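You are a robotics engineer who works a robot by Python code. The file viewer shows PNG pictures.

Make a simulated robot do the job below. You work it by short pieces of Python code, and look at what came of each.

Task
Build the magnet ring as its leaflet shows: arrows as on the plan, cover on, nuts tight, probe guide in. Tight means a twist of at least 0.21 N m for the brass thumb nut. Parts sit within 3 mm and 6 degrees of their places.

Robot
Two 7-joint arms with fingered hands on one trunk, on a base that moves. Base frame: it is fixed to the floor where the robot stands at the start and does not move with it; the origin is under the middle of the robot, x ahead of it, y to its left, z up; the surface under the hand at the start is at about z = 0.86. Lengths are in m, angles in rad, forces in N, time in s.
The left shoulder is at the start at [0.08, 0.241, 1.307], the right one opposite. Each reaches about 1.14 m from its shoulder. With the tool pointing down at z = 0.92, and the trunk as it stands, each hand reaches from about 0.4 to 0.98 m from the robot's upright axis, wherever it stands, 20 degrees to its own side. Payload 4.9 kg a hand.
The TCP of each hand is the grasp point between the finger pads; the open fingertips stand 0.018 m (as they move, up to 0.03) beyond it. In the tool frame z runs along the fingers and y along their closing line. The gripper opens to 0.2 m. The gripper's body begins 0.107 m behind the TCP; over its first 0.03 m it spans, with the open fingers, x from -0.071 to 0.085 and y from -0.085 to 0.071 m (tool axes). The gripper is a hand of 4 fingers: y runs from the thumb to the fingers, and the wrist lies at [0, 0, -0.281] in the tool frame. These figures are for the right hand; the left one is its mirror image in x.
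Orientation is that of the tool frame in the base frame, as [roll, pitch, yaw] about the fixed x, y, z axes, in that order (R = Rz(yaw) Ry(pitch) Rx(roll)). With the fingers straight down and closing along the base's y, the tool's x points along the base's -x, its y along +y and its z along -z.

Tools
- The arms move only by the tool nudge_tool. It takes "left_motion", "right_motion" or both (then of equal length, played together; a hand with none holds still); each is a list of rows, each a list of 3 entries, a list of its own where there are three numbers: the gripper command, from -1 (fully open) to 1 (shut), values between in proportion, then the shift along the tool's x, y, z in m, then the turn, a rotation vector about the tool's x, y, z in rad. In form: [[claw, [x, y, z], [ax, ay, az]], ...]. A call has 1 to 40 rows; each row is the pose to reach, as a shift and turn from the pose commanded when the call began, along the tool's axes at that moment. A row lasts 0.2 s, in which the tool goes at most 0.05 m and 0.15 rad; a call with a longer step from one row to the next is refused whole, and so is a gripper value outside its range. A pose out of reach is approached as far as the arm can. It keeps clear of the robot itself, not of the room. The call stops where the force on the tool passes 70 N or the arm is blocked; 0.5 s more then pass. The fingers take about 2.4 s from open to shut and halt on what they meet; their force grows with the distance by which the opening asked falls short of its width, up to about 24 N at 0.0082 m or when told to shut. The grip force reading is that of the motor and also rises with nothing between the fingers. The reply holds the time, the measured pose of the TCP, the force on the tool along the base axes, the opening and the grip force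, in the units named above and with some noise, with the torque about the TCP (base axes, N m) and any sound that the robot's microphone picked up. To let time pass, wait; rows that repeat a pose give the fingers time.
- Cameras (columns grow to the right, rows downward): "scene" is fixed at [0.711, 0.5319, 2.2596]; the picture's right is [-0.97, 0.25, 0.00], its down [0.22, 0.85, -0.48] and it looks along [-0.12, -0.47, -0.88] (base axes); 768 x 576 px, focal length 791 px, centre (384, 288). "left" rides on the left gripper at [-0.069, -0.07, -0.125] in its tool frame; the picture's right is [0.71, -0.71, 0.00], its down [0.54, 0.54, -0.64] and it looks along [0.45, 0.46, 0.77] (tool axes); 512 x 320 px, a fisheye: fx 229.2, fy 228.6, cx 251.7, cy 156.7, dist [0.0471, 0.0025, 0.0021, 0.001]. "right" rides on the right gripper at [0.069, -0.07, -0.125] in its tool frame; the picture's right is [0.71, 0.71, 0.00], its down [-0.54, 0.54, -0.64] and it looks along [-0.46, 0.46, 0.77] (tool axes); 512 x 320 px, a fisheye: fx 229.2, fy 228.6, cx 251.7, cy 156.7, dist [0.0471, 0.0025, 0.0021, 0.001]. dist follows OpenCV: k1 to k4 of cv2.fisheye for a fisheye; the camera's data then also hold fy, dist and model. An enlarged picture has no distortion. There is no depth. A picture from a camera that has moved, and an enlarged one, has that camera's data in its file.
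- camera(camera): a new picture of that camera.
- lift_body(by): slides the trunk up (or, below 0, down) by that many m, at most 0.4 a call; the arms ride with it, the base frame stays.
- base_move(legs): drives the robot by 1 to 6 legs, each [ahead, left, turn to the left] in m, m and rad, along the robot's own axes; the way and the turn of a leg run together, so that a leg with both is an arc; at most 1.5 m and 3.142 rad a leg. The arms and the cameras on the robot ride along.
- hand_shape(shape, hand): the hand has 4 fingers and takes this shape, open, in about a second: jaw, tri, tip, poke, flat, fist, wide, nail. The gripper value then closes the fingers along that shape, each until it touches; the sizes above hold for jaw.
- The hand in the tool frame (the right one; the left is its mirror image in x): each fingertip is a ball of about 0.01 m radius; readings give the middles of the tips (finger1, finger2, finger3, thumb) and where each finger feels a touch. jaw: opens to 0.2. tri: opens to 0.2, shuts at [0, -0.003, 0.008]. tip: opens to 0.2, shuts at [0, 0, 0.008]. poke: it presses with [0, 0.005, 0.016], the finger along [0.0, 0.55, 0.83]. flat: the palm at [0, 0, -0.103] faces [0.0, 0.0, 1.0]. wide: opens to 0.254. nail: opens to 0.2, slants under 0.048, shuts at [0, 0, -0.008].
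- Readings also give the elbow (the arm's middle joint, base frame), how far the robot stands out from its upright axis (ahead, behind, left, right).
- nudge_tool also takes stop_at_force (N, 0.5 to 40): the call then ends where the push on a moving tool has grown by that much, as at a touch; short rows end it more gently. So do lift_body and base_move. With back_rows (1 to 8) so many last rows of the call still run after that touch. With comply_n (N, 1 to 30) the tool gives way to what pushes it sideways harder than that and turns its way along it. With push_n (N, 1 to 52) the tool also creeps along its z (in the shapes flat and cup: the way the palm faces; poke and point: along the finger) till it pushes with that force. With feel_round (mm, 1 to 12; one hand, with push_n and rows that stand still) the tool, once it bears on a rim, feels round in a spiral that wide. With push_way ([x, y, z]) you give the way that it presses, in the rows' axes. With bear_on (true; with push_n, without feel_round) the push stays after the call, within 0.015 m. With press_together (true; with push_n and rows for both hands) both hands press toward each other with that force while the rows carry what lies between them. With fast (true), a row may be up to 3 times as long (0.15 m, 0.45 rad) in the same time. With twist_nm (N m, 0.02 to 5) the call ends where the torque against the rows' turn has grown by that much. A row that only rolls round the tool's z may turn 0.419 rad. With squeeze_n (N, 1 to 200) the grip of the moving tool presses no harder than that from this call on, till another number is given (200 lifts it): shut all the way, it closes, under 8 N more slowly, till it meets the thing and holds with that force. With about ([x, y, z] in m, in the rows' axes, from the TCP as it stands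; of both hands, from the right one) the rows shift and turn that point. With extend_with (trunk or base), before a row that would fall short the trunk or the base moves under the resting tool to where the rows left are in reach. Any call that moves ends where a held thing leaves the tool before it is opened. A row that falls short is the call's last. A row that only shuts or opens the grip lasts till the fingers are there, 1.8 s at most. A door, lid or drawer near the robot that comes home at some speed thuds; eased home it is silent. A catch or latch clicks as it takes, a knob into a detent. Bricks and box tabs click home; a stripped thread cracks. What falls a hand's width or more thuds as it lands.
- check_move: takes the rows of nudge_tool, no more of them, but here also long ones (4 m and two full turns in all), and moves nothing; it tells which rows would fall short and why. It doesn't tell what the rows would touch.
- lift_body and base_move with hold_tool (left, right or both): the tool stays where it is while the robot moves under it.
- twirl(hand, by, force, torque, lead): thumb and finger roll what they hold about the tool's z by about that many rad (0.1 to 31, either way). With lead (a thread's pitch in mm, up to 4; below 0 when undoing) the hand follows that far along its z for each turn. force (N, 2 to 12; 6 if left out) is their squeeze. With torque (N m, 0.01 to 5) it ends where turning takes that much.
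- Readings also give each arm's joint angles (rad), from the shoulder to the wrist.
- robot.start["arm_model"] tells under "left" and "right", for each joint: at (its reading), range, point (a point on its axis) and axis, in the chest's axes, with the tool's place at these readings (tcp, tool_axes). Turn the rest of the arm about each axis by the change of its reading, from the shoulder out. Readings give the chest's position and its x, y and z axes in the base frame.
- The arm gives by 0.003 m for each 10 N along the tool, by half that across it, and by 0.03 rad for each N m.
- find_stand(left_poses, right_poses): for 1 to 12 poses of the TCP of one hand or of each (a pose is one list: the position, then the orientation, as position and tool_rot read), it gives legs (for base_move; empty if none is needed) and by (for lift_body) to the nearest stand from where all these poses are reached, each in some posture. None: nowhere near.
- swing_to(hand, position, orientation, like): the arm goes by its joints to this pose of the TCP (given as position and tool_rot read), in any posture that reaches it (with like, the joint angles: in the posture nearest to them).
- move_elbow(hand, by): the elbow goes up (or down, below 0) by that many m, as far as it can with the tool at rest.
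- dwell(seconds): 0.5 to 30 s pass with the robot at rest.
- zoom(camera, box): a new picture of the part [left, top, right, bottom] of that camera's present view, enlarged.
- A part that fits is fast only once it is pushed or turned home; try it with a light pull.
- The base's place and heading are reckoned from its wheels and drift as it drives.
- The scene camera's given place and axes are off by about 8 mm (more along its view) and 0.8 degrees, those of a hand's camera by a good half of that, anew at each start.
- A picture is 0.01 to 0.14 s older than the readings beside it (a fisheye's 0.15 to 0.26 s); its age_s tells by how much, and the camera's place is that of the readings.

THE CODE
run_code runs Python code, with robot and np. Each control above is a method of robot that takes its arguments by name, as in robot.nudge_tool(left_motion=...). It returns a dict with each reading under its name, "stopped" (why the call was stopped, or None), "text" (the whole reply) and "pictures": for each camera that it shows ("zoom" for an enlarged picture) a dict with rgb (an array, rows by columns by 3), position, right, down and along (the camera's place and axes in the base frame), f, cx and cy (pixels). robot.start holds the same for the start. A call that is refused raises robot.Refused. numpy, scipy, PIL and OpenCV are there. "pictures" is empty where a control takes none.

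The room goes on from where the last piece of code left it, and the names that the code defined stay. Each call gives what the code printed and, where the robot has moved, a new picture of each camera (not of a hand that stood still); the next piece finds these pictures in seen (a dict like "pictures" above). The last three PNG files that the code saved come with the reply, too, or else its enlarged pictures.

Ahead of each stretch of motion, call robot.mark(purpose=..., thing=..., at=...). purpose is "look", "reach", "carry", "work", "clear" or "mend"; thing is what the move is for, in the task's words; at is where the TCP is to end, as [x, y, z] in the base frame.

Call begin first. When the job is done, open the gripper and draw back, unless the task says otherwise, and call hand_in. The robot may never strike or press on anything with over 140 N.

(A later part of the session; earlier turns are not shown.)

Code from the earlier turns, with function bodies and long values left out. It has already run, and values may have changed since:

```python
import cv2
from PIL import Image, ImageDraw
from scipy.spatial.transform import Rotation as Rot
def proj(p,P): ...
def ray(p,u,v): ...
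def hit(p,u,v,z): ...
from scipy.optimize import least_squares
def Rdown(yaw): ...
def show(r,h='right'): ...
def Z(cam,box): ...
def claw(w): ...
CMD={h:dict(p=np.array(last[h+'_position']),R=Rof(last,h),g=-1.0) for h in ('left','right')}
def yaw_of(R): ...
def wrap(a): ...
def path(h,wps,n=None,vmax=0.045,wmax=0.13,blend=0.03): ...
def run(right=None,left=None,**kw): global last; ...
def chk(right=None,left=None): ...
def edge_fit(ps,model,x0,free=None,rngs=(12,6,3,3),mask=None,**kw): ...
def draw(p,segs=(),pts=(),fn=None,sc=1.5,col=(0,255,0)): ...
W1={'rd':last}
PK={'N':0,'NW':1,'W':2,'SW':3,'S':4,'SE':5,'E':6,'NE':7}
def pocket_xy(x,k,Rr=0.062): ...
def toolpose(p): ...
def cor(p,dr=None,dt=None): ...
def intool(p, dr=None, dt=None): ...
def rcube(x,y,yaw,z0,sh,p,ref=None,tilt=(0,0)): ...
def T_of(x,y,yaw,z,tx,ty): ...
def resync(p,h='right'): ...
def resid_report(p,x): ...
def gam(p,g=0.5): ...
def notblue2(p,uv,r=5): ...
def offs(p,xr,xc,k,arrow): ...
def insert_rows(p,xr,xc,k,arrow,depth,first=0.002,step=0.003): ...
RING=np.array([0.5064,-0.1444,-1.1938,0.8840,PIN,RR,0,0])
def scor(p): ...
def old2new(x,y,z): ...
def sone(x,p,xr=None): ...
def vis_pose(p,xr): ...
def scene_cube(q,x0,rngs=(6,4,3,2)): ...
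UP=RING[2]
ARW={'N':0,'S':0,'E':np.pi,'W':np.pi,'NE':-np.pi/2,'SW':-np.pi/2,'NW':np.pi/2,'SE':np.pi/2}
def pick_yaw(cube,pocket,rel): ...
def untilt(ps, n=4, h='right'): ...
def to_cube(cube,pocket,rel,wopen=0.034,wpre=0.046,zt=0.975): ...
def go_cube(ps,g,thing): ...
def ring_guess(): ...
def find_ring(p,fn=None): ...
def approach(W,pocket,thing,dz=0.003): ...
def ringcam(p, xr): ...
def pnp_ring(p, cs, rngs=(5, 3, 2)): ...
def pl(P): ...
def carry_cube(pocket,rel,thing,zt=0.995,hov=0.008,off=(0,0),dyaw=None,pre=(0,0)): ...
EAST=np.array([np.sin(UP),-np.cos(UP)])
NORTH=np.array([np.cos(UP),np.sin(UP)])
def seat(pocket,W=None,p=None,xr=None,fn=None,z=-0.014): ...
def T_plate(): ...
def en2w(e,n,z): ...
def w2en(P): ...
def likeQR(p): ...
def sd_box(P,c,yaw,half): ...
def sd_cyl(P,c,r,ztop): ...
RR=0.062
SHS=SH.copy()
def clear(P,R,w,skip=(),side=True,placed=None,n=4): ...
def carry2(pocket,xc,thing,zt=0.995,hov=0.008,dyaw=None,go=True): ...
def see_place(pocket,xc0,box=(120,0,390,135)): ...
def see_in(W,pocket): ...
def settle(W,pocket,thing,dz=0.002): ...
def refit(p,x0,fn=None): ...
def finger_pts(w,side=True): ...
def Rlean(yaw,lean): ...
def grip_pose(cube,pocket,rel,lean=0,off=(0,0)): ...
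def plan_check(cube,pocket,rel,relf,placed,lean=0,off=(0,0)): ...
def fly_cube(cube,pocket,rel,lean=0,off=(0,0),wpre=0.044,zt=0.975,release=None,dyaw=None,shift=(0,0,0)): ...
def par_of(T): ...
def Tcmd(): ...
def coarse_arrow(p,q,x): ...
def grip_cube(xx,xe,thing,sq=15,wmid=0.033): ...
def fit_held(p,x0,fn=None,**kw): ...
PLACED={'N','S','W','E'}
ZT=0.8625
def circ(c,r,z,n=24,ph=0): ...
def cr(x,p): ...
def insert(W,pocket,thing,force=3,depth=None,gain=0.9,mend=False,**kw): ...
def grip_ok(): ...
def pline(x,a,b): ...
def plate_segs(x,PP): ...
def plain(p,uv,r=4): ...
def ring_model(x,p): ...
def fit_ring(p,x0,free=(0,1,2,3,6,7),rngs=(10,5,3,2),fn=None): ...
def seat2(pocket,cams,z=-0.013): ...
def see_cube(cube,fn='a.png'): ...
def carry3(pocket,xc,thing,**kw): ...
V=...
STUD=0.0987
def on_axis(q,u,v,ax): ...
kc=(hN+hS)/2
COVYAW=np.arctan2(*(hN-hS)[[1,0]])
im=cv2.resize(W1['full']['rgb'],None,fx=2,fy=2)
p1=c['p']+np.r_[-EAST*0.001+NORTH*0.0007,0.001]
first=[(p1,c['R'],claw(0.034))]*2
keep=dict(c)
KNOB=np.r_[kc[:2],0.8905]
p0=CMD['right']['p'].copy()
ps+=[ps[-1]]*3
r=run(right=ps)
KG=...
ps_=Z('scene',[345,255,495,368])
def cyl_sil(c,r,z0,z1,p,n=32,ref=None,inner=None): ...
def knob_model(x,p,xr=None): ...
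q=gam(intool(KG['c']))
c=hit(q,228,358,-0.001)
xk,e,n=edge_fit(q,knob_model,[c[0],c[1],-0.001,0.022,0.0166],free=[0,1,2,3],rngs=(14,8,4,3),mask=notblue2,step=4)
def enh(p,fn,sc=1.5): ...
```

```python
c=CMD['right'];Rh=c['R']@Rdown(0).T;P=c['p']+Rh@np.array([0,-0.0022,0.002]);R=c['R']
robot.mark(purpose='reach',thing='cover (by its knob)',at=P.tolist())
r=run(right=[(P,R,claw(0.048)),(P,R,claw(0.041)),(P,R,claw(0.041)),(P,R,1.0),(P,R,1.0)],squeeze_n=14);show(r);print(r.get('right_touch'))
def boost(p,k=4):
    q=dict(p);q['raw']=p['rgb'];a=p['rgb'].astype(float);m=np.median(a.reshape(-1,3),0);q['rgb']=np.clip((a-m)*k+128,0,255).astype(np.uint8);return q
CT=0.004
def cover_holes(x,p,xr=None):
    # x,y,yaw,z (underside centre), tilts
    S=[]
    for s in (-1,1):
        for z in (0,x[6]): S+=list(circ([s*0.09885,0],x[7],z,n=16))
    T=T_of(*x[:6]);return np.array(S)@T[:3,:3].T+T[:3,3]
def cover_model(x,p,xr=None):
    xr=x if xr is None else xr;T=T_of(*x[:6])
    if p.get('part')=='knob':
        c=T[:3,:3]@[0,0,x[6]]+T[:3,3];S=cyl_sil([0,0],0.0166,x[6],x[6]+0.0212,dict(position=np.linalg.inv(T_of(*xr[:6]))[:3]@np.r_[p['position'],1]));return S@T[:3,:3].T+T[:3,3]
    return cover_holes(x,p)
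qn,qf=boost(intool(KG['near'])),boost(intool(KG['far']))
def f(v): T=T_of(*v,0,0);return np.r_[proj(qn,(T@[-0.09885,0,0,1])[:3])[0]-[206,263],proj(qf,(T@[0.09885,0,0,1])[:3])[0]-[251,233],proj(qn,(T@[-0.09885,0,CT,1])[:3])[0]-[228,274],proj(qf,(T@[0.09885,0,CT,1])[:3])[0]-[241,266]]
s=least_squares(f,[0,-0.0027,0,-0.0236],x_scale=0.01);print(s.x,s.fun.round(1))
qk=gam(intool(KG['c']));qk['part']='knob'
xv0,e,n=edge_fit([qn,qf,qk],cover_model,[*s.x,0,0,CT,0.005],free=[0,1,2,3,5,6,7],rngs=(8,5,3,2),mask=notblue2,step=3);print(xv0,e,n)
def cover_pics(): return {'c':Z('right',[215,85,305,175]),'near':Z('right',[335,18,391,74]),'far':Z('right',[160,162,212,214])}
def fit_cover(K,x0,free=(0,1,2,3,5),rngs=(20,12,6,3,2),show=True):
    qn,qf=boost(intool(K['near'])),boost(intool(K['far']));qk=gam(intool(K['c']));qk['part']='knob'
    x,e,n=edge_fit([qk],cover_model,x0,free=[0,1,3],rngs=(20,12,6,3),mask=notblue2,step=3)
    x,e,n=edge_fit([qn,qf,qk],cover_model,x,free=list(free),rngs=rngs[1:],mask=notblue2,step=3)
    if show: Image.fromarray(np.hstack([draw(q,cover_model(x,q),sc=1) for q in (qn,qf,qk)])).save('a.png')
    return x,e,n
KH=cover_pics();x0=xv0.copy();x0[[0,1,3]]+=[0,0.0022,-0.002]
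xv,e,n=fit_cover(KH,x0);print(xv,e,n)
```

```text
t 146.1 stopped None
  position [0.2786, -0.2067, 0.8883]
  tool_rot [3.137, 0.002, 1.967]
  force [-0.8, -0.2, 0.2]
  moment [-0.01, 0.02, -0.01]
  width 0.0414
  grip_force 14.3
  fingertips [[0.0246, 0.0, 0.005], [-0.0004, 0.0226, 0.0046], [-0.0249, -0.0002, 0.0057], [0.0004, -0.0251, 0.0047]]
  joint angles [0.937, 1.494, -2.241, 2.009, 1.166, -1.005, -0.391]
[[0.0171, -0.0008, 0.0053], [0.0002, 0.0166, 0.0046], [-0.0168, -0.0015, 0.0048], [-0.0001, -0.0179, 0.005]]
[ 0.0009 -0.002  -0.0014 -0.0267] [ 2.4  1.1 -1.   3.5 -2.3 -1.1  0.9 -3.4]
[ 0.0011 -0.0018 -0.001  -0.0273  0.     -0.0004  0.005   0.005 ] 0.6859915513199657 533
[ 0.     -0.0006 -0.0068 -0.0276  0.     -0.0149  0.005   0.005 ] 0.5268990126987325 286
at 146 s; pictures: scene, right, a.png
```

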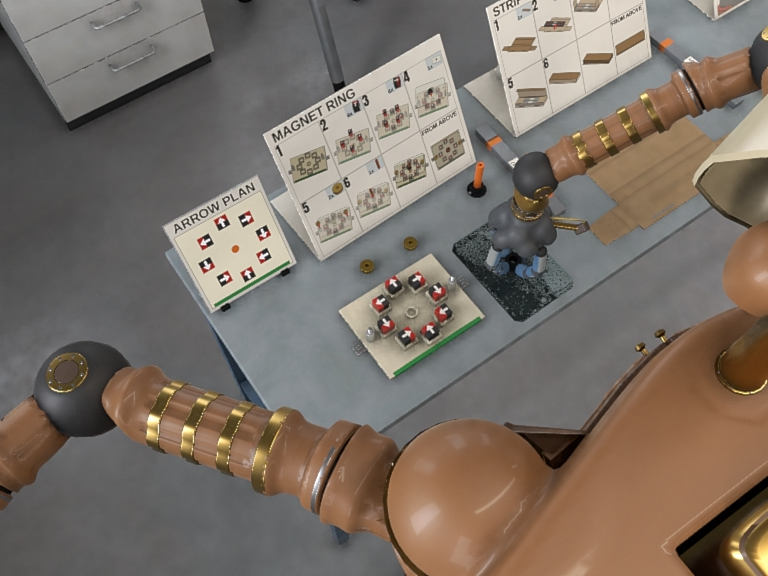

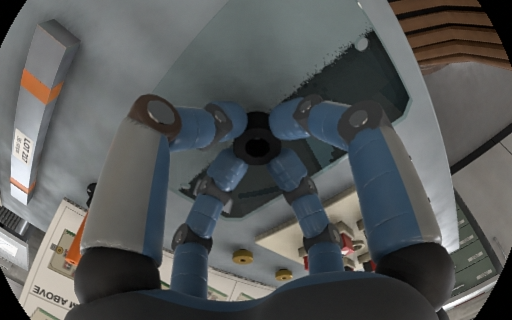

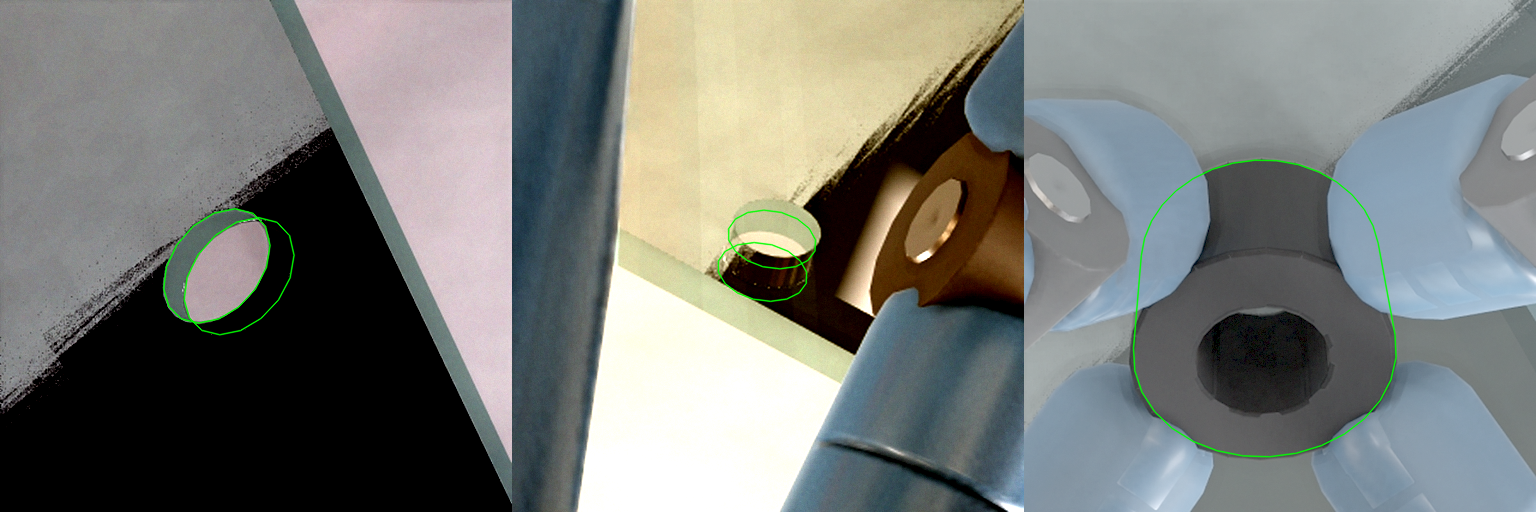

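```python
def cover_model(x,p,xr=None):
    xr=x if xr is None else xr;T=T_of(*x[:6])
    if p.get('part')=='knob':
        S=cyl_sil([0,0],0.017,x[6],x[6]+0.0215,dict(position=np.linalg.inv(T_of(*xr[:6]))[:3]@np.r_[p['position'],1]));return S@T[:3,:3].T+T[:3,3]
    return cover_holes(x,p)
xv0,e,n=fit_cover(KG,xv0,show=False);print(xv0,e,n)
c=CMD['right'];p0=c['p'].copy();y0=yaw_of(c['R']);y1=UP-np.pi/2;g=np.r_[RING[:2],0.9535]
ps=path('right',[(np.r_[p0[:2],0.955],None,None),(np.r_[p0[:2]*0.8+g[:2]*0.2,0.975],y0+0.2*wrap(y1-y0),None),(np.r_[p0[:2]*0.1+g[:2]*0.9,0.975],y0+0.92*wrap(y1-y0),None),(np.r_[g[:2],0.968],y1,None),(g,None,None)],blend=0.012,vmax=0.03,wmax=0.11);ps+=[ps[-1]]*3
print(len(ps),chk(right=ps))
robot.mark(purpose='carry',thing='cover',at=[*RING[:2],0.931])
r=run(right=ps);show(r);print(r.get('right_touch'))
KH=cover_pics();KH['plate']=Z('right',[120,0,390,135])
x0=xv0.copy();x0[[0,1,3]]=[0.0002,-0.0003,-0.0283]
xv,e,n=fit_cover(KH,x0);print(xv,e,n)
Image.fromarray(np.hstack([KH['near']['rgb'],KH['far']['rgb']])).save('b.png');Image.fromarray(KH['plate']['rgb']).save('c.png')
```

```text
[ 0.0012 -0.0014  0.0055 -0.0273  0.      0.0027  0.005   0.005 ] 0.4988308758001291 528
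26 every row is in reach
right fingertips at the last pose, as now bent (base frame): [[0.529, -0.136, 0.948], [0.515, -0.166, 0.948], [0.484, -0.154, 0.947], [0.498, -0.122, 0.947]]
t 151.4 stopped None
  position [0.5074, -0.1444, 0.9533]
  tool_rot [3.137, -0.01, 0.38]
  force [-0.1, 0.3, -1.9]
  moment [-0.02, 0.02, 0.02]
  width 0.0414
  grip_force 13.8
  fingertips [[0.0246, 0.0, 0.005], [-0.0004, 0.0226, 0.0046], [-0.0237, 0.0004, 0.0047], [0.0004, -0.0251, 0.0047]]
  joint angles [0.564, 1.293, -1.892, 1.946, 1.182, -1.377, 1.443]
[[0.0162, -0.0004, 0.0054], [0.0002, 0.016, 0.0046], [-0.017, -0.0006, 0.0045], [0.0006, -0.0183, 0.0058]]
[ 0.0005 -0.0003 -0.0034 -0.0283  0.     -0.0062  0.005   0.005 ] 0.6271615670478262 365
at 151 s; pictures: scene, right, a.png, b.png, c.png
```

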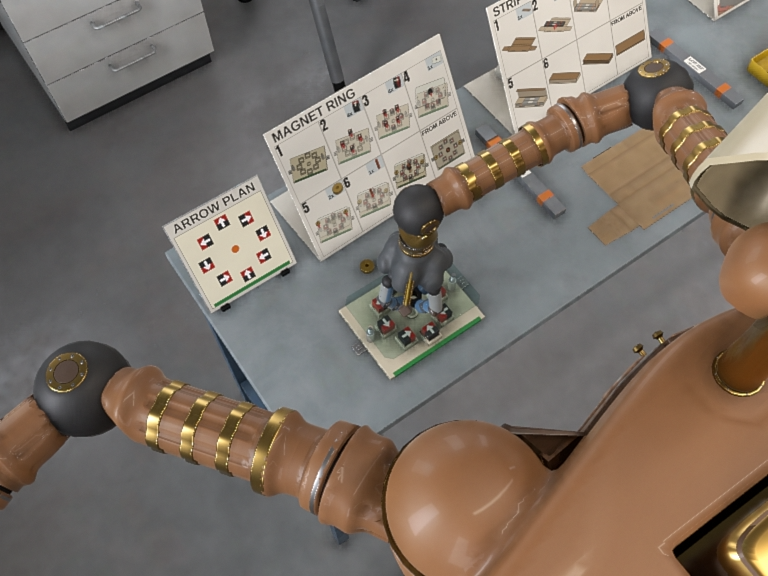

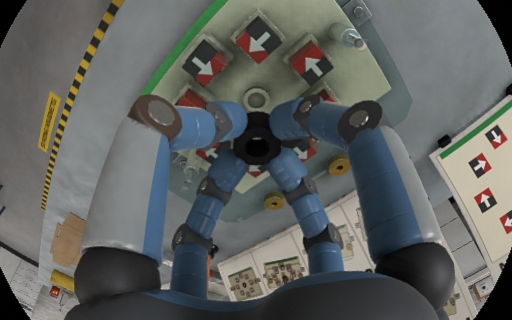

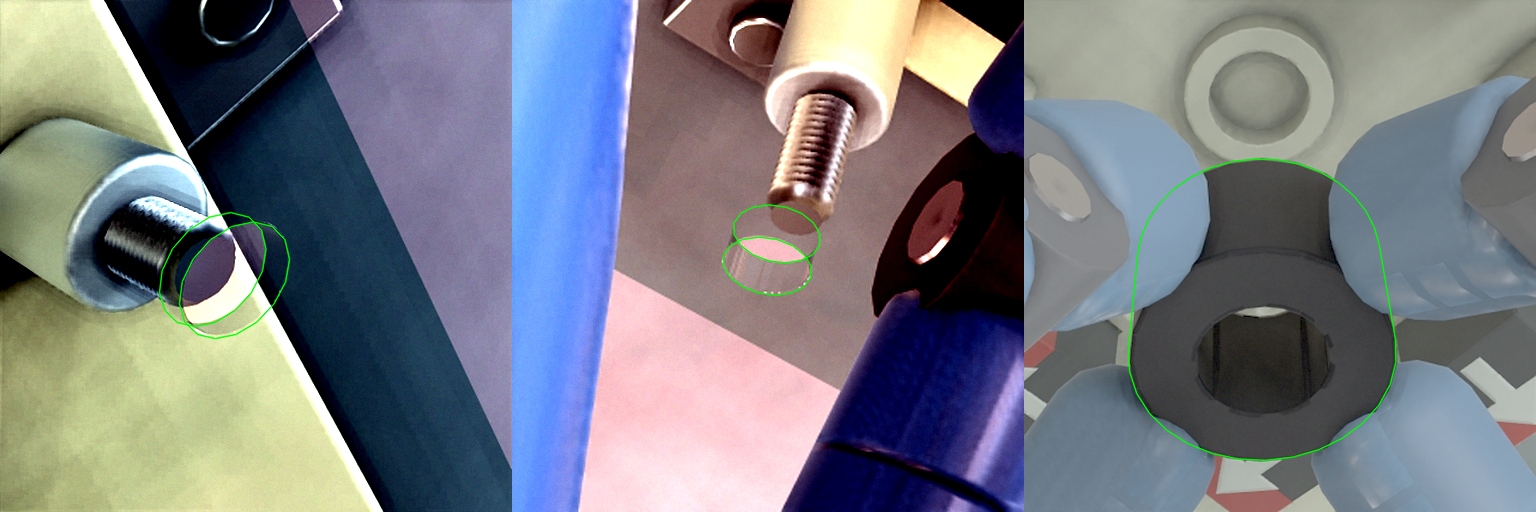

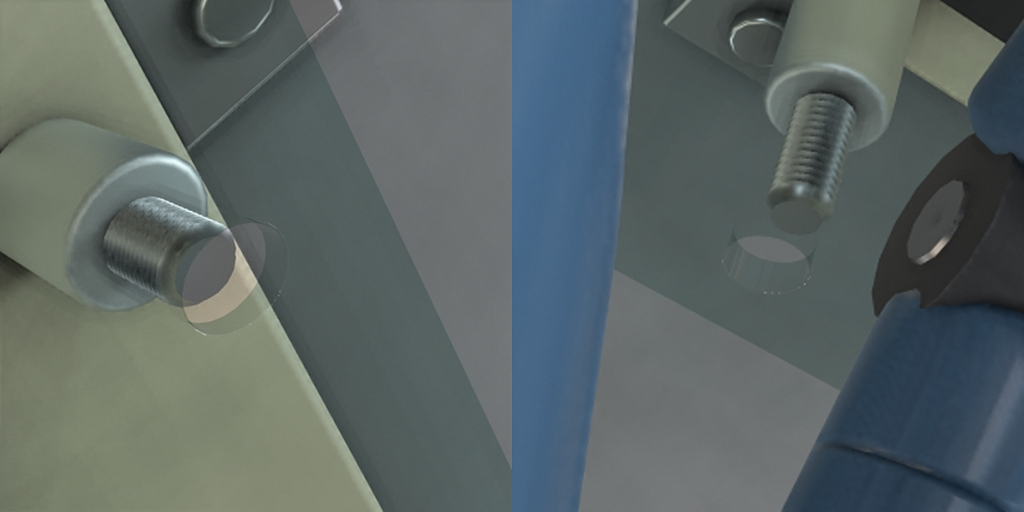

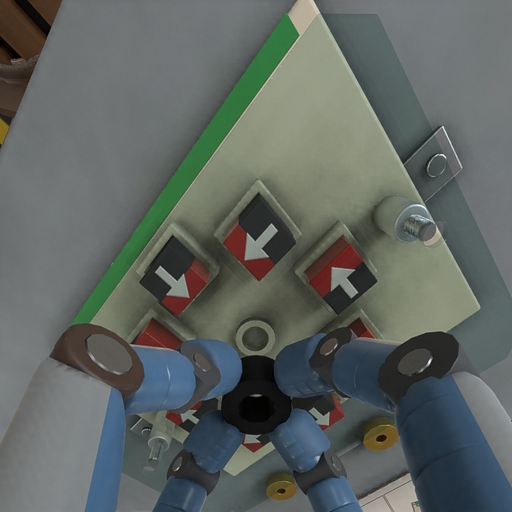

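```python
print(xv, CMD['right'], KH.keys())
from PIL import Image
for k in ('near','far'):
    Image.fromarray(KH[k]['rgb']).save(f'/tmp/kh_{k}.png')
    print(k,KH[k]['rgb'].shape,KH[k]['f'])
```

```text
[ 0.0005 -0.0003 -0.0034 -0.0283  0.     -0.0062  0.005   0.005 ] {'p': array([ 0.5064, -0.1444,  0.9535]), 'R': array([[ 0.9298,  0.3681,  0.    ],
       [ 0.3681, -0.9298,  0.    ],
       [ 0.    ,  0.    , -1.    ]]), 'g': 1.0} dict_keys(['c', 'near', 'far', 'plate'])
near (512, 512, 3) 1343.2
far (512, 512, 3) 1910.0
at 151 s; pictures: kh_near.png, kh_far.png
```

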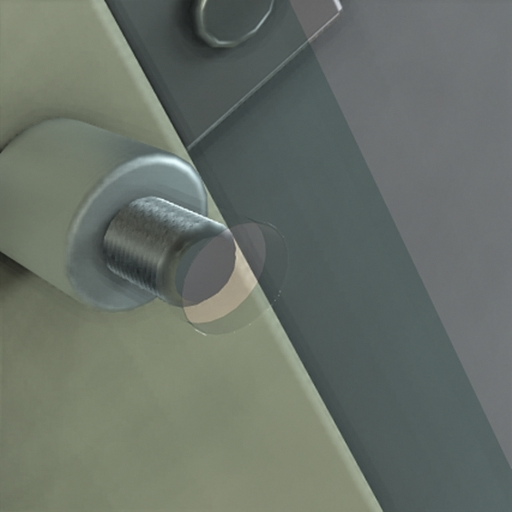

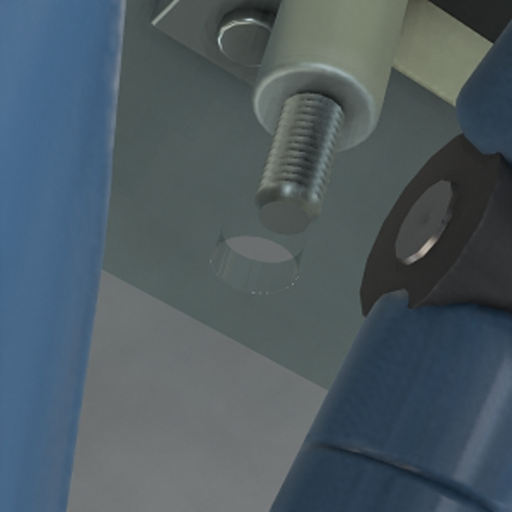

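```python
qn=intool(KH['near']);qf=intool(KH['far'])
for dz in (0,-0.002,0.002):
    print('dz',dz)
    print(' near stud top',hit(qn,208,268,-0.0347+dz)*1000,'spacer',hit(qn,138,233,-0.051+dz)*1000)
    print(' far stud top',hit(qf,287,215,-0.0347+dz)*1000,'spacer',hit(qf,315,108,-0.051+dz)*1000)
for z in (-0.0277,-0.0283,-0.029):
    print(z,'near hole',hit(qn,212,268,z)*1000,'far hole',hit(qf,265,234,z)*1000)
print(qn['position'])
cn=cor(KH['near']);cf=cor(KH['far'])
print(w2en(hit(cn,208,268,0.9188)),w2en(hit(cn,138,233,0.9025)),w2en(hit(cf,287,215,0.9188)),w2en(hit(cf,315,108,0.9025)))
print(toolpose(KH['near']))
```

```text
dz 0
 near stud top [-99.3822   2.2261 -34.7   ] spacer [-98.7806   1.0582 -51.    ]
 far stud top [102.2592   2.5942 -34.7   ] spacer [100.4159   1.3491 -51.    ]
dz -0.002
 near stud top [-99.7969   3.1757 -36.7   ] spacer [-99.1496   1.9053 -53.    ]
 far stud top [104.4034   3.5485 -36.7   ] spacer [102.3379   2.1995 -53.    ]
dz 0.002
 near stud top [-98.9674   1.2766 -32.7   ] spacer [-98.4117   0.2111 -49.    ]
 far stud top [100.115   1.64  -32.7  ] spacer [ 98.4939   0.4986 -49.    ]
-0.0277 near hole [-98.2102  -0.8175 -27.7   ] far hole [ 99.3274  -0.6808 -27.7   ]
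-0.0283 near hole [-98.3358  -0.5315 -28.3   ] far hole [ 99.9888  -0.3942 -28.3   ]
-0.029 near hole [-98.4822  -0.1979 -29.    ] far hole [100.7605  -0.0599 -29.    ]
[-0.0667 -0.0726  0.1229]
[-0.0996  0.0024  0.9188] [-0.0991  0.0013  0.9025] [0.1019 0.0027 0.9188] [0.1    0.0016 0.9025]
(array([ 0.5061, -0.1442,  0.9539]), array([[ 0.9285,  0.3711,  0.0092],
       [ 0.3711, -0.9286, -0.0027],
       [ 0.0075,  0.0059, -1.    ]]))
at 151 s; pictures: none, as the robot has not moved
```

```python
p0=CMD['right']['p'].copy();y0=yaw_of(CMD['right']['R'])
d=np.r_[(-0.0003*np.array(EAST)+0.0008*np.array(NORTH))[:2],0]
R1=Rdown(y0+0.002)
zs=[0.9530,0.9520,0.9500,0.9470,0.9435,0.940,0.937,0.9345,0.9325,0.931,0.9298]
ps=[(np.r_[(p0+d)[:2],z],R1,1.0) for z in zs]
robot.mark(purpose='carry',thing='cover',at=[float(v) for v in np.r_[(p0+d)[:2],0.932]])
r=run(right=ps,stop_at_force=4);show(r);print(r['text'])
```

```text
t 153.8 stopped None
  position [0.5082, -0.1451, 0.9323]
  tool_rot [3.137, -0.01, 0.38]
  force [-0.1, 0.4, -0.9]
  moment [0.03, 0.03, -0.03]
  width 0.0416
  grip_force 13.9
  fingertips [[0.0246, 0.0, 0.005], [-0.0004, 0.0226, 0.0046], [-0.0237, 0.0004, 0.0047], [0.0004, -0.0251, 0.0047]]
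  joint angles [0.557, 1.274, -1.918, 1.915, 1.157, -1.349, 1.433]
t: 153.8
left_position: [1.2747, 0.4146, 1.1297]
left_tool_rot: [-3.138, -0.006, -1.856]
left_force: [-0.1, 0.4, -0.3]
left_moment: [0.03, 0.01, -0.03]
left_width: 0.1998
left_grip_force: 0.1
left_shape: jaw
left_fingertips: [[-0.1099, 0.0003, 0.0077], [0.0001, 0.1102, 0.0076], [0.11, 0.0007, 0.0077], [0.0001, -0.1101, 0.0085]]
left_joint angles: [0.515, 1.511, 1.607, 1.55, -1.503, -1.536, 2.002]
left_elbow: [0.9657, 0.1355, 1.4322]
right_position: [0.5082, -0.1451, 0.9323]
right_tool_rot: [3.137, -0.01, 0.38]
right_force: [-0.1, 0.4, -0.9]
right_moment: [0.03, 0.03, -0.03]
right_width: 0.0416
right_grip_force: 13.9
right_shape: jaw
right_fingertips: [[0.0246, 0.0, 0.005], [-0.0004, 0.0226, 0.0046], [-0.0237, 0.0004, 0.0047], [0.0004, -0.0251, 0.0047]]
right_touch: [[0.0171, -0.002, 0.0052], [-0.0001, 0.0166, 0.0059], [-0.0162, -0.0015, 0.0041], [0.0001, -0.0182, 0.0047]]
right_joint angles: [0.557, 1.274, -1.918, 1.915, 1.157, -1.349, 1.433]
right_elbow: [0.1035, -0.2001, 1.317]
right joints allow a turn about the tool's z of: [2.094, -4.538]
trunk travel left (down, up): [-0.48, 0.36]
robot x, y, heading: [0.3445, 0.3836, -1.209]
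stands out: [0.632, 0.3, 1.009, 0.504]
chest position: [0.3505, 0.3776, 1.4606]
chest axes: [[0.351, -0.9364, -0.0043], [0.9364, 0.351, -0.002], [0.0034, -0.0034, 1.0]]
at 154 s; pictures: scene, right
```

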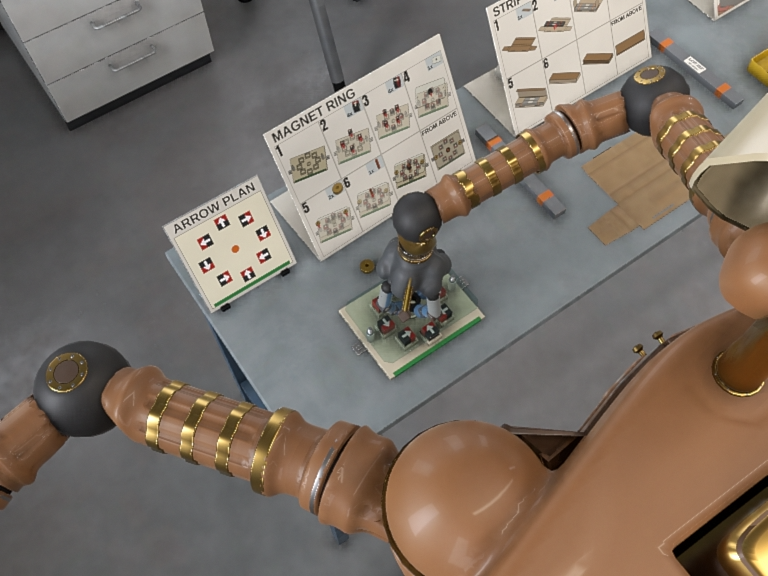

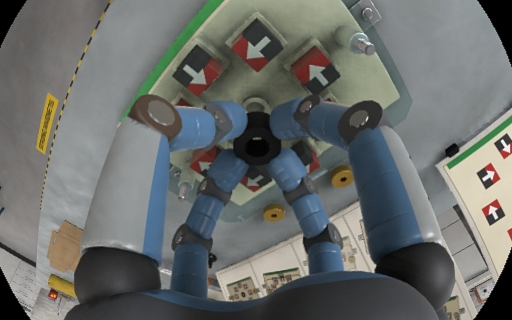

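```python
a=Z('right',[325,10,395,80]);b=Z('right',[150,155,215,220])
Image.fromarray(np.hstack([a['rgb'],b['rgb']])).save('/tmp/a.png')
qa=intool(a);qb=intool(b)
print(toolpose(a))
KD=dict(near=a,far=b)
```

```text
(array([ 0.5067, -0.1437,  0.9316]), array([[ 0.9284,  0.3714,  0.0103],
       [ 0.3714, -0.9285, -0.001 ],
       [ 0.0092,  0.0048, -0.9999]]))
at 154 s; pictures: a.png
```

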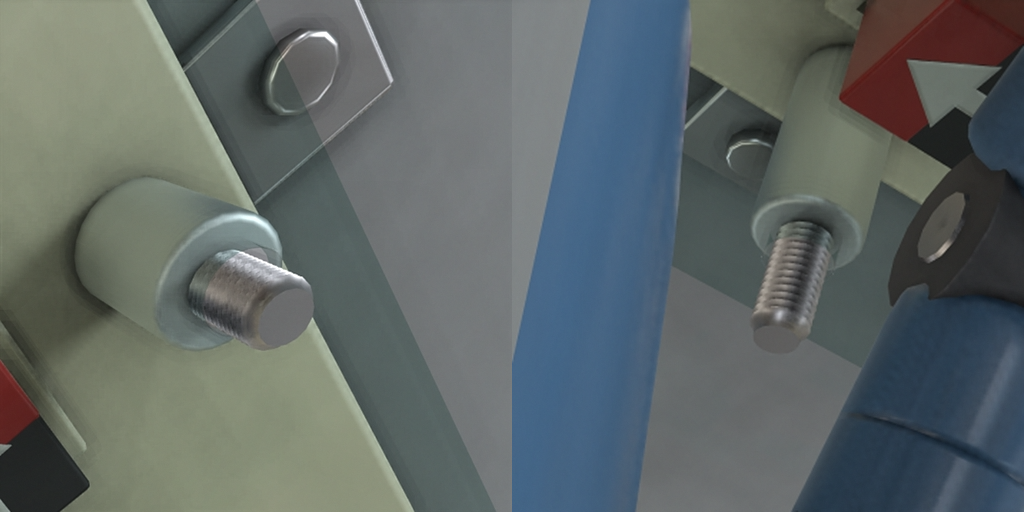

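```python
for z in (-0.027,-0.028,-0.029,-0.030):
    A=hit(qa,220,280,z);B=hit(qb,296,232,z);print(z,A*1000,B*1000,np.linalg.norm(A-B))
for z in (-0.009,-0.010,-0.011,-0.012):
    A=hit(qa,285,318,z);B=hit(qb,265,338,z);print('top',z,A*1000,B*1000,np.linalg.norm(A-B))
```

```text
-0.027 [-97.6362  -1.9087 -27.    ] [ 97.7498  -1.58   -27.    ] 0.19538632110385198
-0.028 [-97.8426  -1.4371 -28.    ] [ 98.8469  -1.1062 -28.    ] 0.19668976554083564
-0.029 [-98.049   -0.9655 -29.    ] [ 99.9439  -0.6324 -29.    ] 0.19799320997781933
-0.03 [-98.2554  -0.4939 -30.    ] [101.041   -0.1587 -30.    ] 0.19929665441480296
top -0.009 [-97.3254  -1.7166  -9.    ] [98.1657 -1.268  -9.    ] 0.19549160838575944
top -0.01 [-97.5575  -1.1792 -10.    ] [ 99.4157  -0.7272 -10.    ] 0.19697372823705409
top -0.011 [-97.7897  -0.6418 -11.    ] [100.6656  -0.1864 -11.    ] 0.1984558480883487
top -0.012 [-98.0219  -0.1044 -12.    ] [101.9155   0.3544 -12.    ] 0.1999379679396433
at 154 s; pictures: none, as the robot has not moved
```

```python
nW=Z('right',[321,155,365,199]);nE=Z('right',[254,193,294,233])
Image.fromarray(np.hstack([nW['rgb'],nE['rgb']])).save('/tmp/a.png')
s5=Z('scene',[300,165,400,255]);Image.fromarray(s5['rgb']).save('/tmp/b.png')
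sN=Z('scene',[350,250,386,286]);Image.fromarray(sN['rgb']).save('/tmp/c.png')
```

```text
at 154 s; pictures: a.png, b.png, c.png
```

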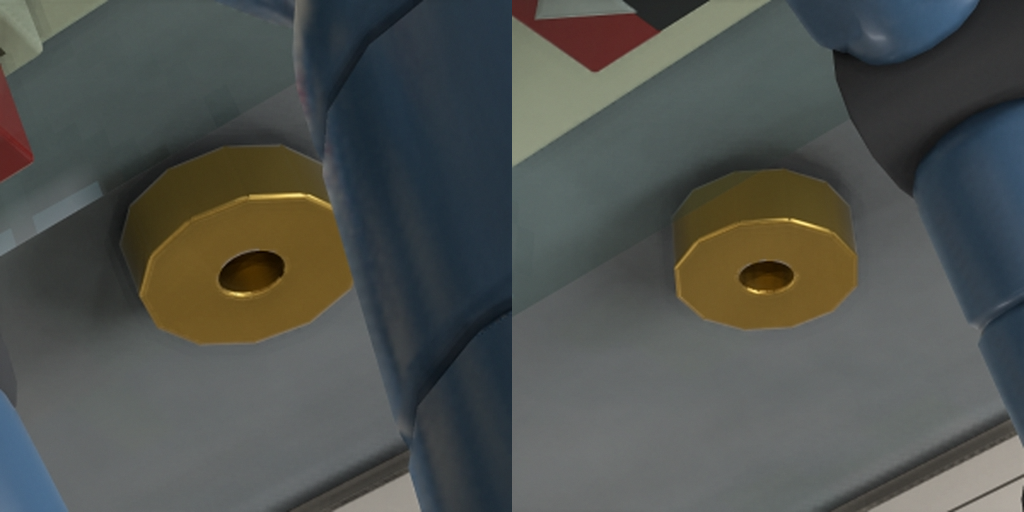

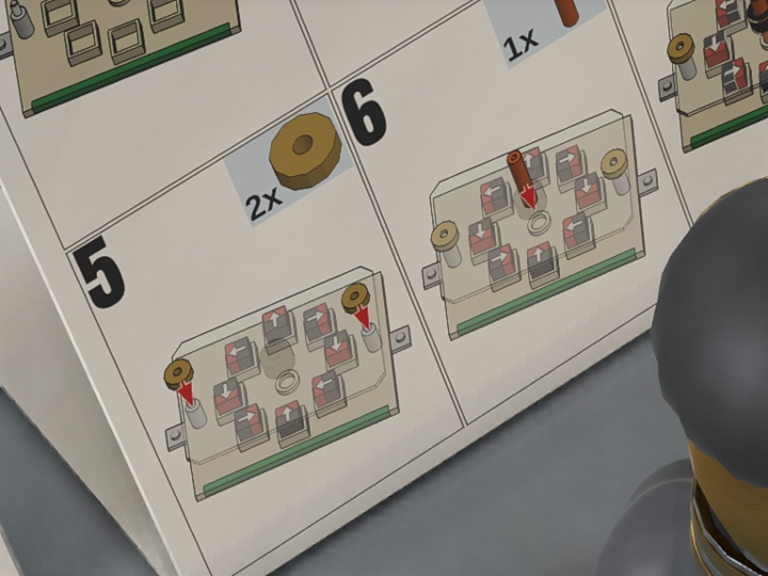

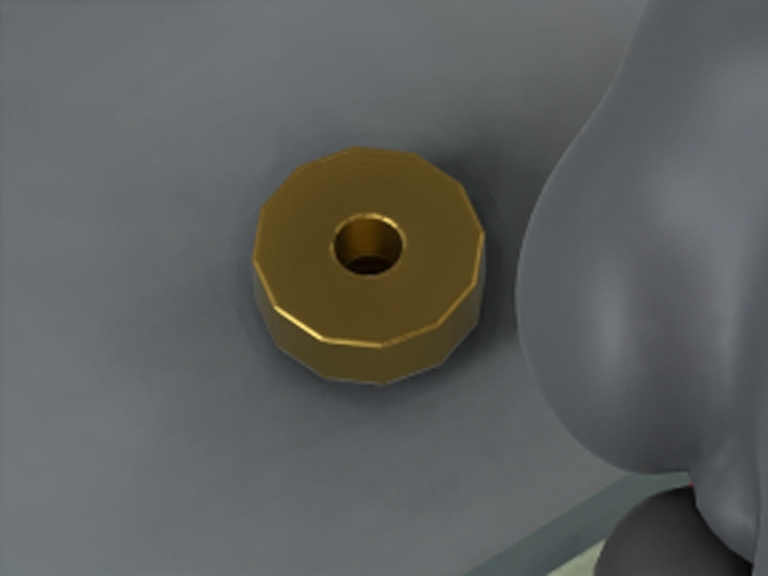

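```python
print(ZT)
for z in (0.873,0.874,0.875):
    print(z,w2en(hit(cor(nW),252,273,z)),w2en(hit(cor(nE),254,277,z)),w2en(hit(scor(sN),369,244,z)))
print(w2en(hit(cor(KD['near']),220,280,0.9025)),w2en(hit(cor(KD['far']),296,232,0.9025)))
```

```text
0.8625
0.873 [-0.0107  0.1414  0.873 ] [0.0956 0.1347 0.873 ] [-0.0107  0.1407  0.873 ]
0.874 [-0.011   0.1402  0.874 ] [0.0947 0.1335 0.874 ] [-0.011   0.1402  0.874 ]
0.875 [-0.0113  0.1391  0.875 ] [0.0938 0.1324 0.875 ] [-0.0113  0.1397  0.875 ]
[-0.0991 -0.0012  0.9025] [ 0.0982 -0.001   0.9025]
at 154 s; pictures: none, as the robot has not moved
```

```python
def nut_model(x,p,xr=None):
    # x: cx,cy,ztop,phase,R,H,rh,tx,ty   (in the frame of p)
    xr=x if xr is None else xr
    def verts(x):
        a=x[3]+np.arange(13)*np.pi/6
        Rm=Rot.from_rotvec([x[7],x[8],0]).as_matrix() if len(x)>7 else np.eye(3)
        L=np.c_[x[4]*np.cos(a),x[4]*np.sin(a),np.zeros(13)]
        b=np.arange(25)*np.pi/12;Hh=np.c_[x[6]*np.cos(b),x[6]*np.sin(b),np.zeros(25)]
        return L@Rm.T+x[:3],(L-[0,0,x[5]])@Rm.T+x[:3],Hh@Rm.T+x[:3]
    T,B,Hh=verts(x);Tr,Br,_=verts(xr);S=[]
    for i in range(12):
        m=(Tr[i]+Tr[i+1])/2;n=m-xr[:3];vis=(p['position']-m)@n>0
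        S.append((T[i],T[i+1]))
        if vis: S.append((B[i],B[i+1]))
    for i in range(24): S.append((Hh[i],Hh[i+1]))
    return np.array(S)
cW=cor(nW);cE=cor(nE);cS=scor(sN)
res={}
for nm,ps,c0 in (('W',[cW],en2w(-0.011,0.1402,0.874)),('S',[cS],en2w(-0.011,0.1402,0.874)),('E',[cE],en2w(0.0947,0.1335,0.874))):
    best=None
    for ph in np.arange(0,np.pi/6,np.pi/30):
        x0=np.r_[c0,ph,0.014,0.0115,0.0043]
        x,e,n=edge_fit(ps,nut_model,x0,free=[0,1,3,4,5,6],rngs=(8,5,3))
        if best is None or e<best[1]: best=(x,e,n)
    res[nm]=best[0];x=best[0];print(nm,w2en(x[:3]),np.degrees((x[3]-UP)%(np.pi/6)),x[4:]*1000,best[1:])
ims=[draw(p,nut_model(res[k],p),sc=1)[:512,:512] for k,p in (('W',cW),('S',cS),('E',cE))]
Image.fromarray(np.hstack(ims)).save('/tmp/a.png')
```

```text
W [-0.0111  0.1399  0.874 ] 1.739464254937213 [15.1698  9.7371  4.2762] (0.301824604393214, 172)
S [-0.0113  0.1399  0.874 ] 2.3543833315882985 [15.0479  9.9269  4.315 ] (0.2244747532157293, 207)
E [0.0944 0.1333 0.874 ] 5.3365280810654605 [15.1442  9.7208  4.1764] (0.2941527579551429, 151)
at 154 s; pictures: a.png
```

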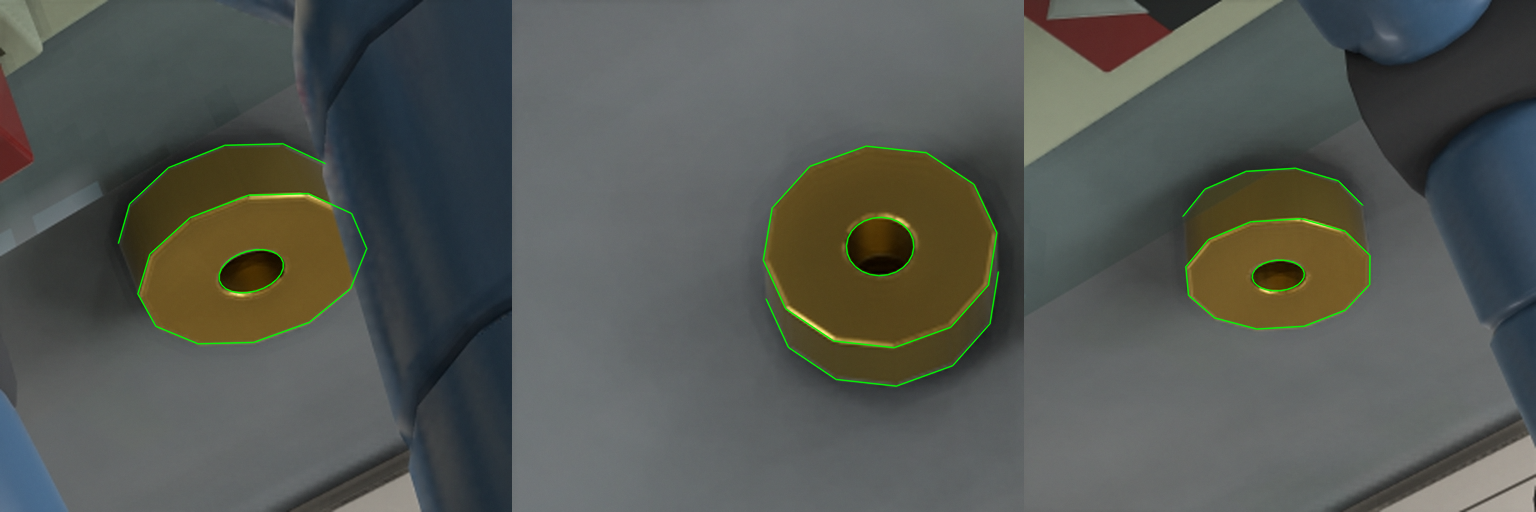

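```python
NUT={'W':res['W'].copy(),'E':res['E'].copy()}
c1=Z('right',[340,10,440,160]);c2=Z('right',[170,160,290,240]);c3=Z('scene',[330,255,495,385])
def covpoly(z,ch=0.02,L=0.112,W=0.0785):
    P=[(L,W-ch),(L-ch,W),(-L+ch,W),(-L,W-ch),(-L,-W+ch),(-L+ch,-W),(L-ch,-W),(L,-W+ch)]
    P=[en2w(e,n,z) for e,n in P];return [(P[i],P[(i+1)%8]) for i in range(8)]
Image.fromarray(draw(cor(c1),covpoly(0.9075),sc=1.3)).save('/tmp/a.png')
Image.fromarray(draw(cor(c2),covpoly(0.9075),sc=1.5)).save('/tmp/b.png')
Image.fromarray(draw(scor(c3),covpoly(0.9075),sc=1.2)).save('/tmp/c.png')
```

```text
at 154 s; pictures: a.png, b.png, c.png
```

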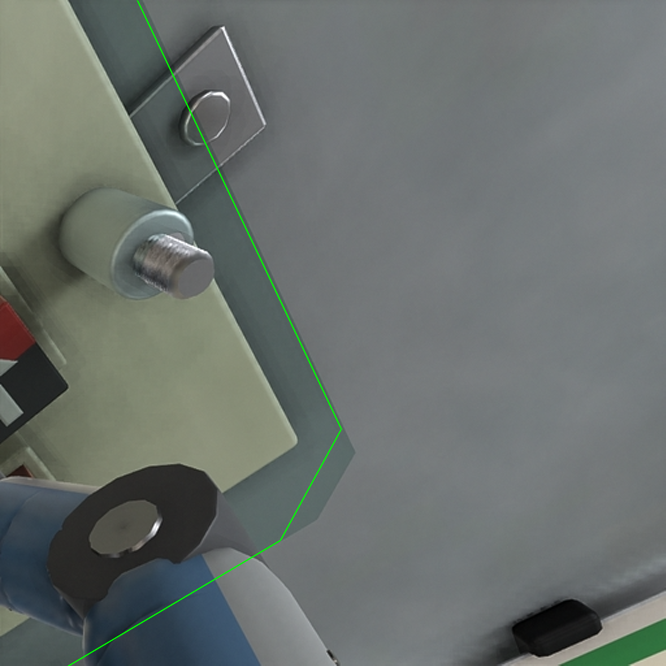

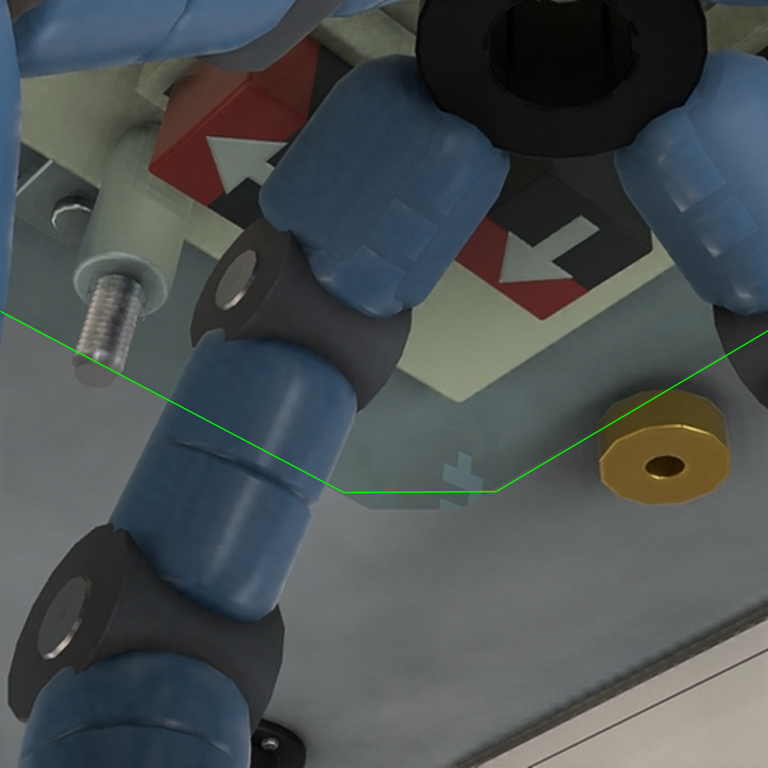

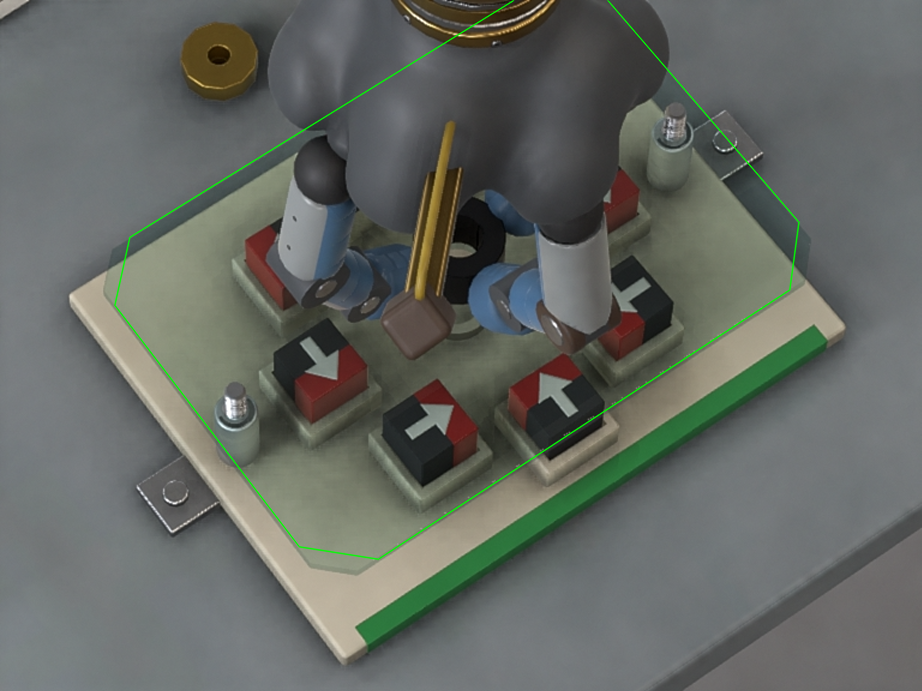

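```python
q=intool(c2)
for nm,(u,v) in (('DIP',(236/1.5,278/1.5)),('PIP',(62/1.5,616/1.5))):
    d=ray(q,u,v)
    for y in (-0.011,-0.0125,-0.014): print(nm,y,(q['position']+d*(y-q['position'][1])/d[1])*1000)
def sd_cover(E,z0=0.9025,z1=0.9080):
    e=np.abs(E[:,0]);n=np.abs(E[:,1])
    a=e-0.1125;b=n-0.079;c=(e+n-(0.1125+0.079-0.014))/np.sqrt(2)
    h=np.maximum(np.maximum(a,b),c);v=np.maximum(z0-E[:,2],E[:,2]-z1)
    return np.hypot(np.maximum(h,0),np.maximum(v,0))+np.minimum(np.maximum(h,v),0)
def clear2(P,R,w,side=False,skip=(),n=3):
    Rh=R@Rdown(0).T;res=[]
    for fn,F in finger_pts(w,side).items():
        X=F@Rh.T+P;E=np.c_[(X[:,:2]-RING[:2])@EAST,(X[:,:2]-RING[:2])@NORTH,X[:,2]];d={}
        d['cover']=sd_cover(E)
        d['knob']=sd_cyl(E,np.array([0,0.]),0.017,0.9295)
        for s in (-1,1): d['stud%d'%s]=sd_cyl(E,np.array([s*0.099,0]),0.004,0.921)
        for k in NUT: d['nut'+k]=sd_cyl(E,w2en(NUT[k][:3])[:2],0.015,NUT[k][2])
        d['probe']=sd_cyl(E,np.array([0.2953,0.165]),0.0075,0.953)
        lf=0.212+0.03*E[:,0]+0.566*(E[:,2]-0.864)-E[:,1];out=np.maximum(np.abs(E[:,0]-0.127)-0.212,0)
        d['leaflet']=np.where(out>0,np.hypot(lf*0.87,out),lf*0.87)
        res+=[(round(float(v.min()-0.0125)*1000,1),fn,k) for k,v in d.items() if k not in skip]
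    return sorted(res)[:n]
for k in 'WE':
    for rel in (17,25,32,40,47,55,62,77,107,110,137,140):
        print(k,rel,clear2(np.r_[NUT[k][:2],0.881],Rdown(UP+np.radians(rel)),0.040,skip=('nut'+k,)))
```

```text
DIP -0.011 [ 44.4587 -11.      11.9593]
DIP -0.0125 [ 41.752  -12.5     14.6608]
DIP -0.014 [ 39.0452 -14.      17.3623]
PIP -0.011 [ 65.7884 -11.      46.8871]
PIP -0.0125 [ 62.5622 -12.5     48.738 ]
PIP -0.014 [ 59.336 -14.     50.589]
W 17 [(-4.7, 'f1', 'cover'), (24.0, 'f3', 'leaflet'), (32.0, 'f2', 'cover')]
W 25 [(-2.1, 'f1', 'cover'), (24.6, 'f2', 'cover'), (26.0, 'f3', 'leaflet')]
W 32 [(1.0, 'f1', 'cover'), (18.5, 'f2', 'cover'), (28.3, 'f3', 'leaflet')]
W 40 [(5.4, 'f1', 'cover'), (12.2, 'f2', 'cover'), (31.7, 'f3', 'leaflet')]
W 47 [(7.3, 'f2', 'cover'), (10.0, 'f1', 'cover'), (35.1, 'f3', 'leaflet')]
W 55 [(2.5, 'f2', 'cover'), (16.0, 'f1', 'cover'), (34.6, 'thumb', 'leaflet')]
W 62 [(-0.8, 'f2', 'cover'), (21.9, 'f1', 'cover'), (32.3, 'thumb', 'leaflet')]
W 77 [(-5.6, 'f2', 'cover'), (26.6, 'thumb', 'leaflet'), (35.2, 'f1', 'nutE')]
W 107 [(-4.7, 'f2', 'cover'), (26.7, 'thumb', 'leaflet'), (32.0, 'f3', 'cover')]
W 110 [(-3.8, 'f2', 'cover'), (27.6, 'thumb', 'leaflet'), (29.2, 'f3', 'cover')]
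W 137 [(7.3, 'f3', 'cover'), (10.0, 'f2', 'cover'), (34.8, 'f1', 'leaflet')]
W 140 [(5.4, 'f3', 'cover'), (12.2, 'f2', 'cover'), (33.3, 'f1', 'leaflet')]
E 17 [(-2.9, 'f1', 'cover'), (25.5, 'f2', 'cover'), (32.5, 'f3', 'leaflet')]
E 25 [(4.1, 'f1', 'cover'), (18.1, 'f2', 'cover'), (34.4, 'f3', 'leaflet')]
E 32 [(10.6, 'f1', 'cover'), (12.1, 'f2', 'cover'), (36.8, 'f3', 'leaflet')]
E 40 [(5.8, 'f2', 'cover'), (18.2, 'f1', 'cover'), (40.1, 'f3', 'leaflet')]
E 47 [(1.0, 'f2', 'cover'), (24.8, 'f1', 'cover'), (43.6, 'f3', 'leaflet')]
E 55 [(-3.6, 'f2', 'cover'), (32.0, 'f1', 'cover'), (43.1, 'thumb', 'leaflet')]
E 62 [(-7.0, 'f2', 'cover'), (37.6, 'f1', 'cover'), (40.8, 'thumb', 'leaflet')]
E 77 [(-11.7, 'f2', 'cover'), (35.1, 'thumb', 'leaflet'), (35.2, 'f3', 'nutW')]
E 107 [(-2.9, 'f2', 'cover'), (25.5, 'f3', 'cover'), (35.2, 'thumb', 'leaflet')]
E 110 [(-0.4, 'f2', 'cover'), (22.7, 'f3', 'cover'), (36.1, 'thumb', 'leaflet')]
E 137 [(1.0, 'f3', 'cover'), (24.8, 'f2', 'cover'), (43.3, 'f1', 'leaflet')]
E 140 [(-0.8, 'f3', 'cover'), (27.6, 'f2', 'cover'), (41.8, 'f1', 'leaflet')]
at 154 s; pictures: none, as the robot has not moved
```

```python
c=CMD['right'];p0=c['p'].copy();g=claw(0.042)
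rel=[(p0,c['R'],g),(p0,c['R'],g)]
sv=dict(c);CMD['right']=dict(p=p0,R=c['R'],g=g)
N=NUT['W'][:2];y0=yaw_of(c['R']);y1=UP+np.radians(45)
ps=path('right',[(np.r_[p0[:2],0.964],y0+0.1,None),(np.r_[N,0.962],y1-0.12,None),(np.r_[N,0.935],y1,None),(np.r_[N,0.898],y1,None)],vmax=0.03,wmax=0.145,blend=0.018)
CMD['right']=sv
ps=rel+ps+[ps[-1]]*2
print(len(ps))
for p,R,g_ in ps[::2]: print(w2en(p),round(np.degrees(wrap(yaw_of(R)-UP))),clear2(p,R,0.042,n=1))
print(chk(right=ps))
```

```text
28
[-0.0003  0.0008  0.9298] -90 [(-0.3, 'thumb', 'knob')]
[-0.0003  0.0008  0.9324] -89 [(-0.3, 'thumb', 'knob')]
[-0.0003  0.001   0.9518] -86 [(6.7, 'f3', 'knob')]
[-0.001   0.0098  0.9639] -76 [(15.1, 'thumb', 'knob')]
[-0.0024  0.0279  0.9636] -60 [(14.6, 'thumb', 'knob')]
[-0.0039  0.0468  0.9633] -44 [(18.0, 'thumb', 'knob')]
[-0.0053  0.0657  0.9631] -27 [(24.2, 'f1', 'knob')]
[-0.0068  0.0846  0.9628] -10 [(34.0, 'f1', 'knob')]
[-0.0083  0.1035  0.9625] 6 [(34.0, 'f1', 'cover')]
[-0.0097  0.1224  0.9623] 23 [(36.3, 'f1', 'cover')]
[-0.011   0.1387  0.9564] 39 [(41.8, 'f1', 'cover')]
[-0.0111  0.1399  0.9203] 45 [(23.2, 'f1', 'cover')]
[-0.0111  0.1399  0.9004] 45 [(11.3, 'f1', 'nutW')]
[-0.0111  0.1399  0.898 ] 45 [(9.4, 'f1', 'nutW')]
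every row is in reach
right fingertips at the last pose, as now bent (base frame): [[0.547, -0.262, 0.893], [0.578, -0.25, 0.893], [0.591, -0.281, 0.893], [0.559, -0.294, 0.893]]
at 154 s; pictures: scene
```

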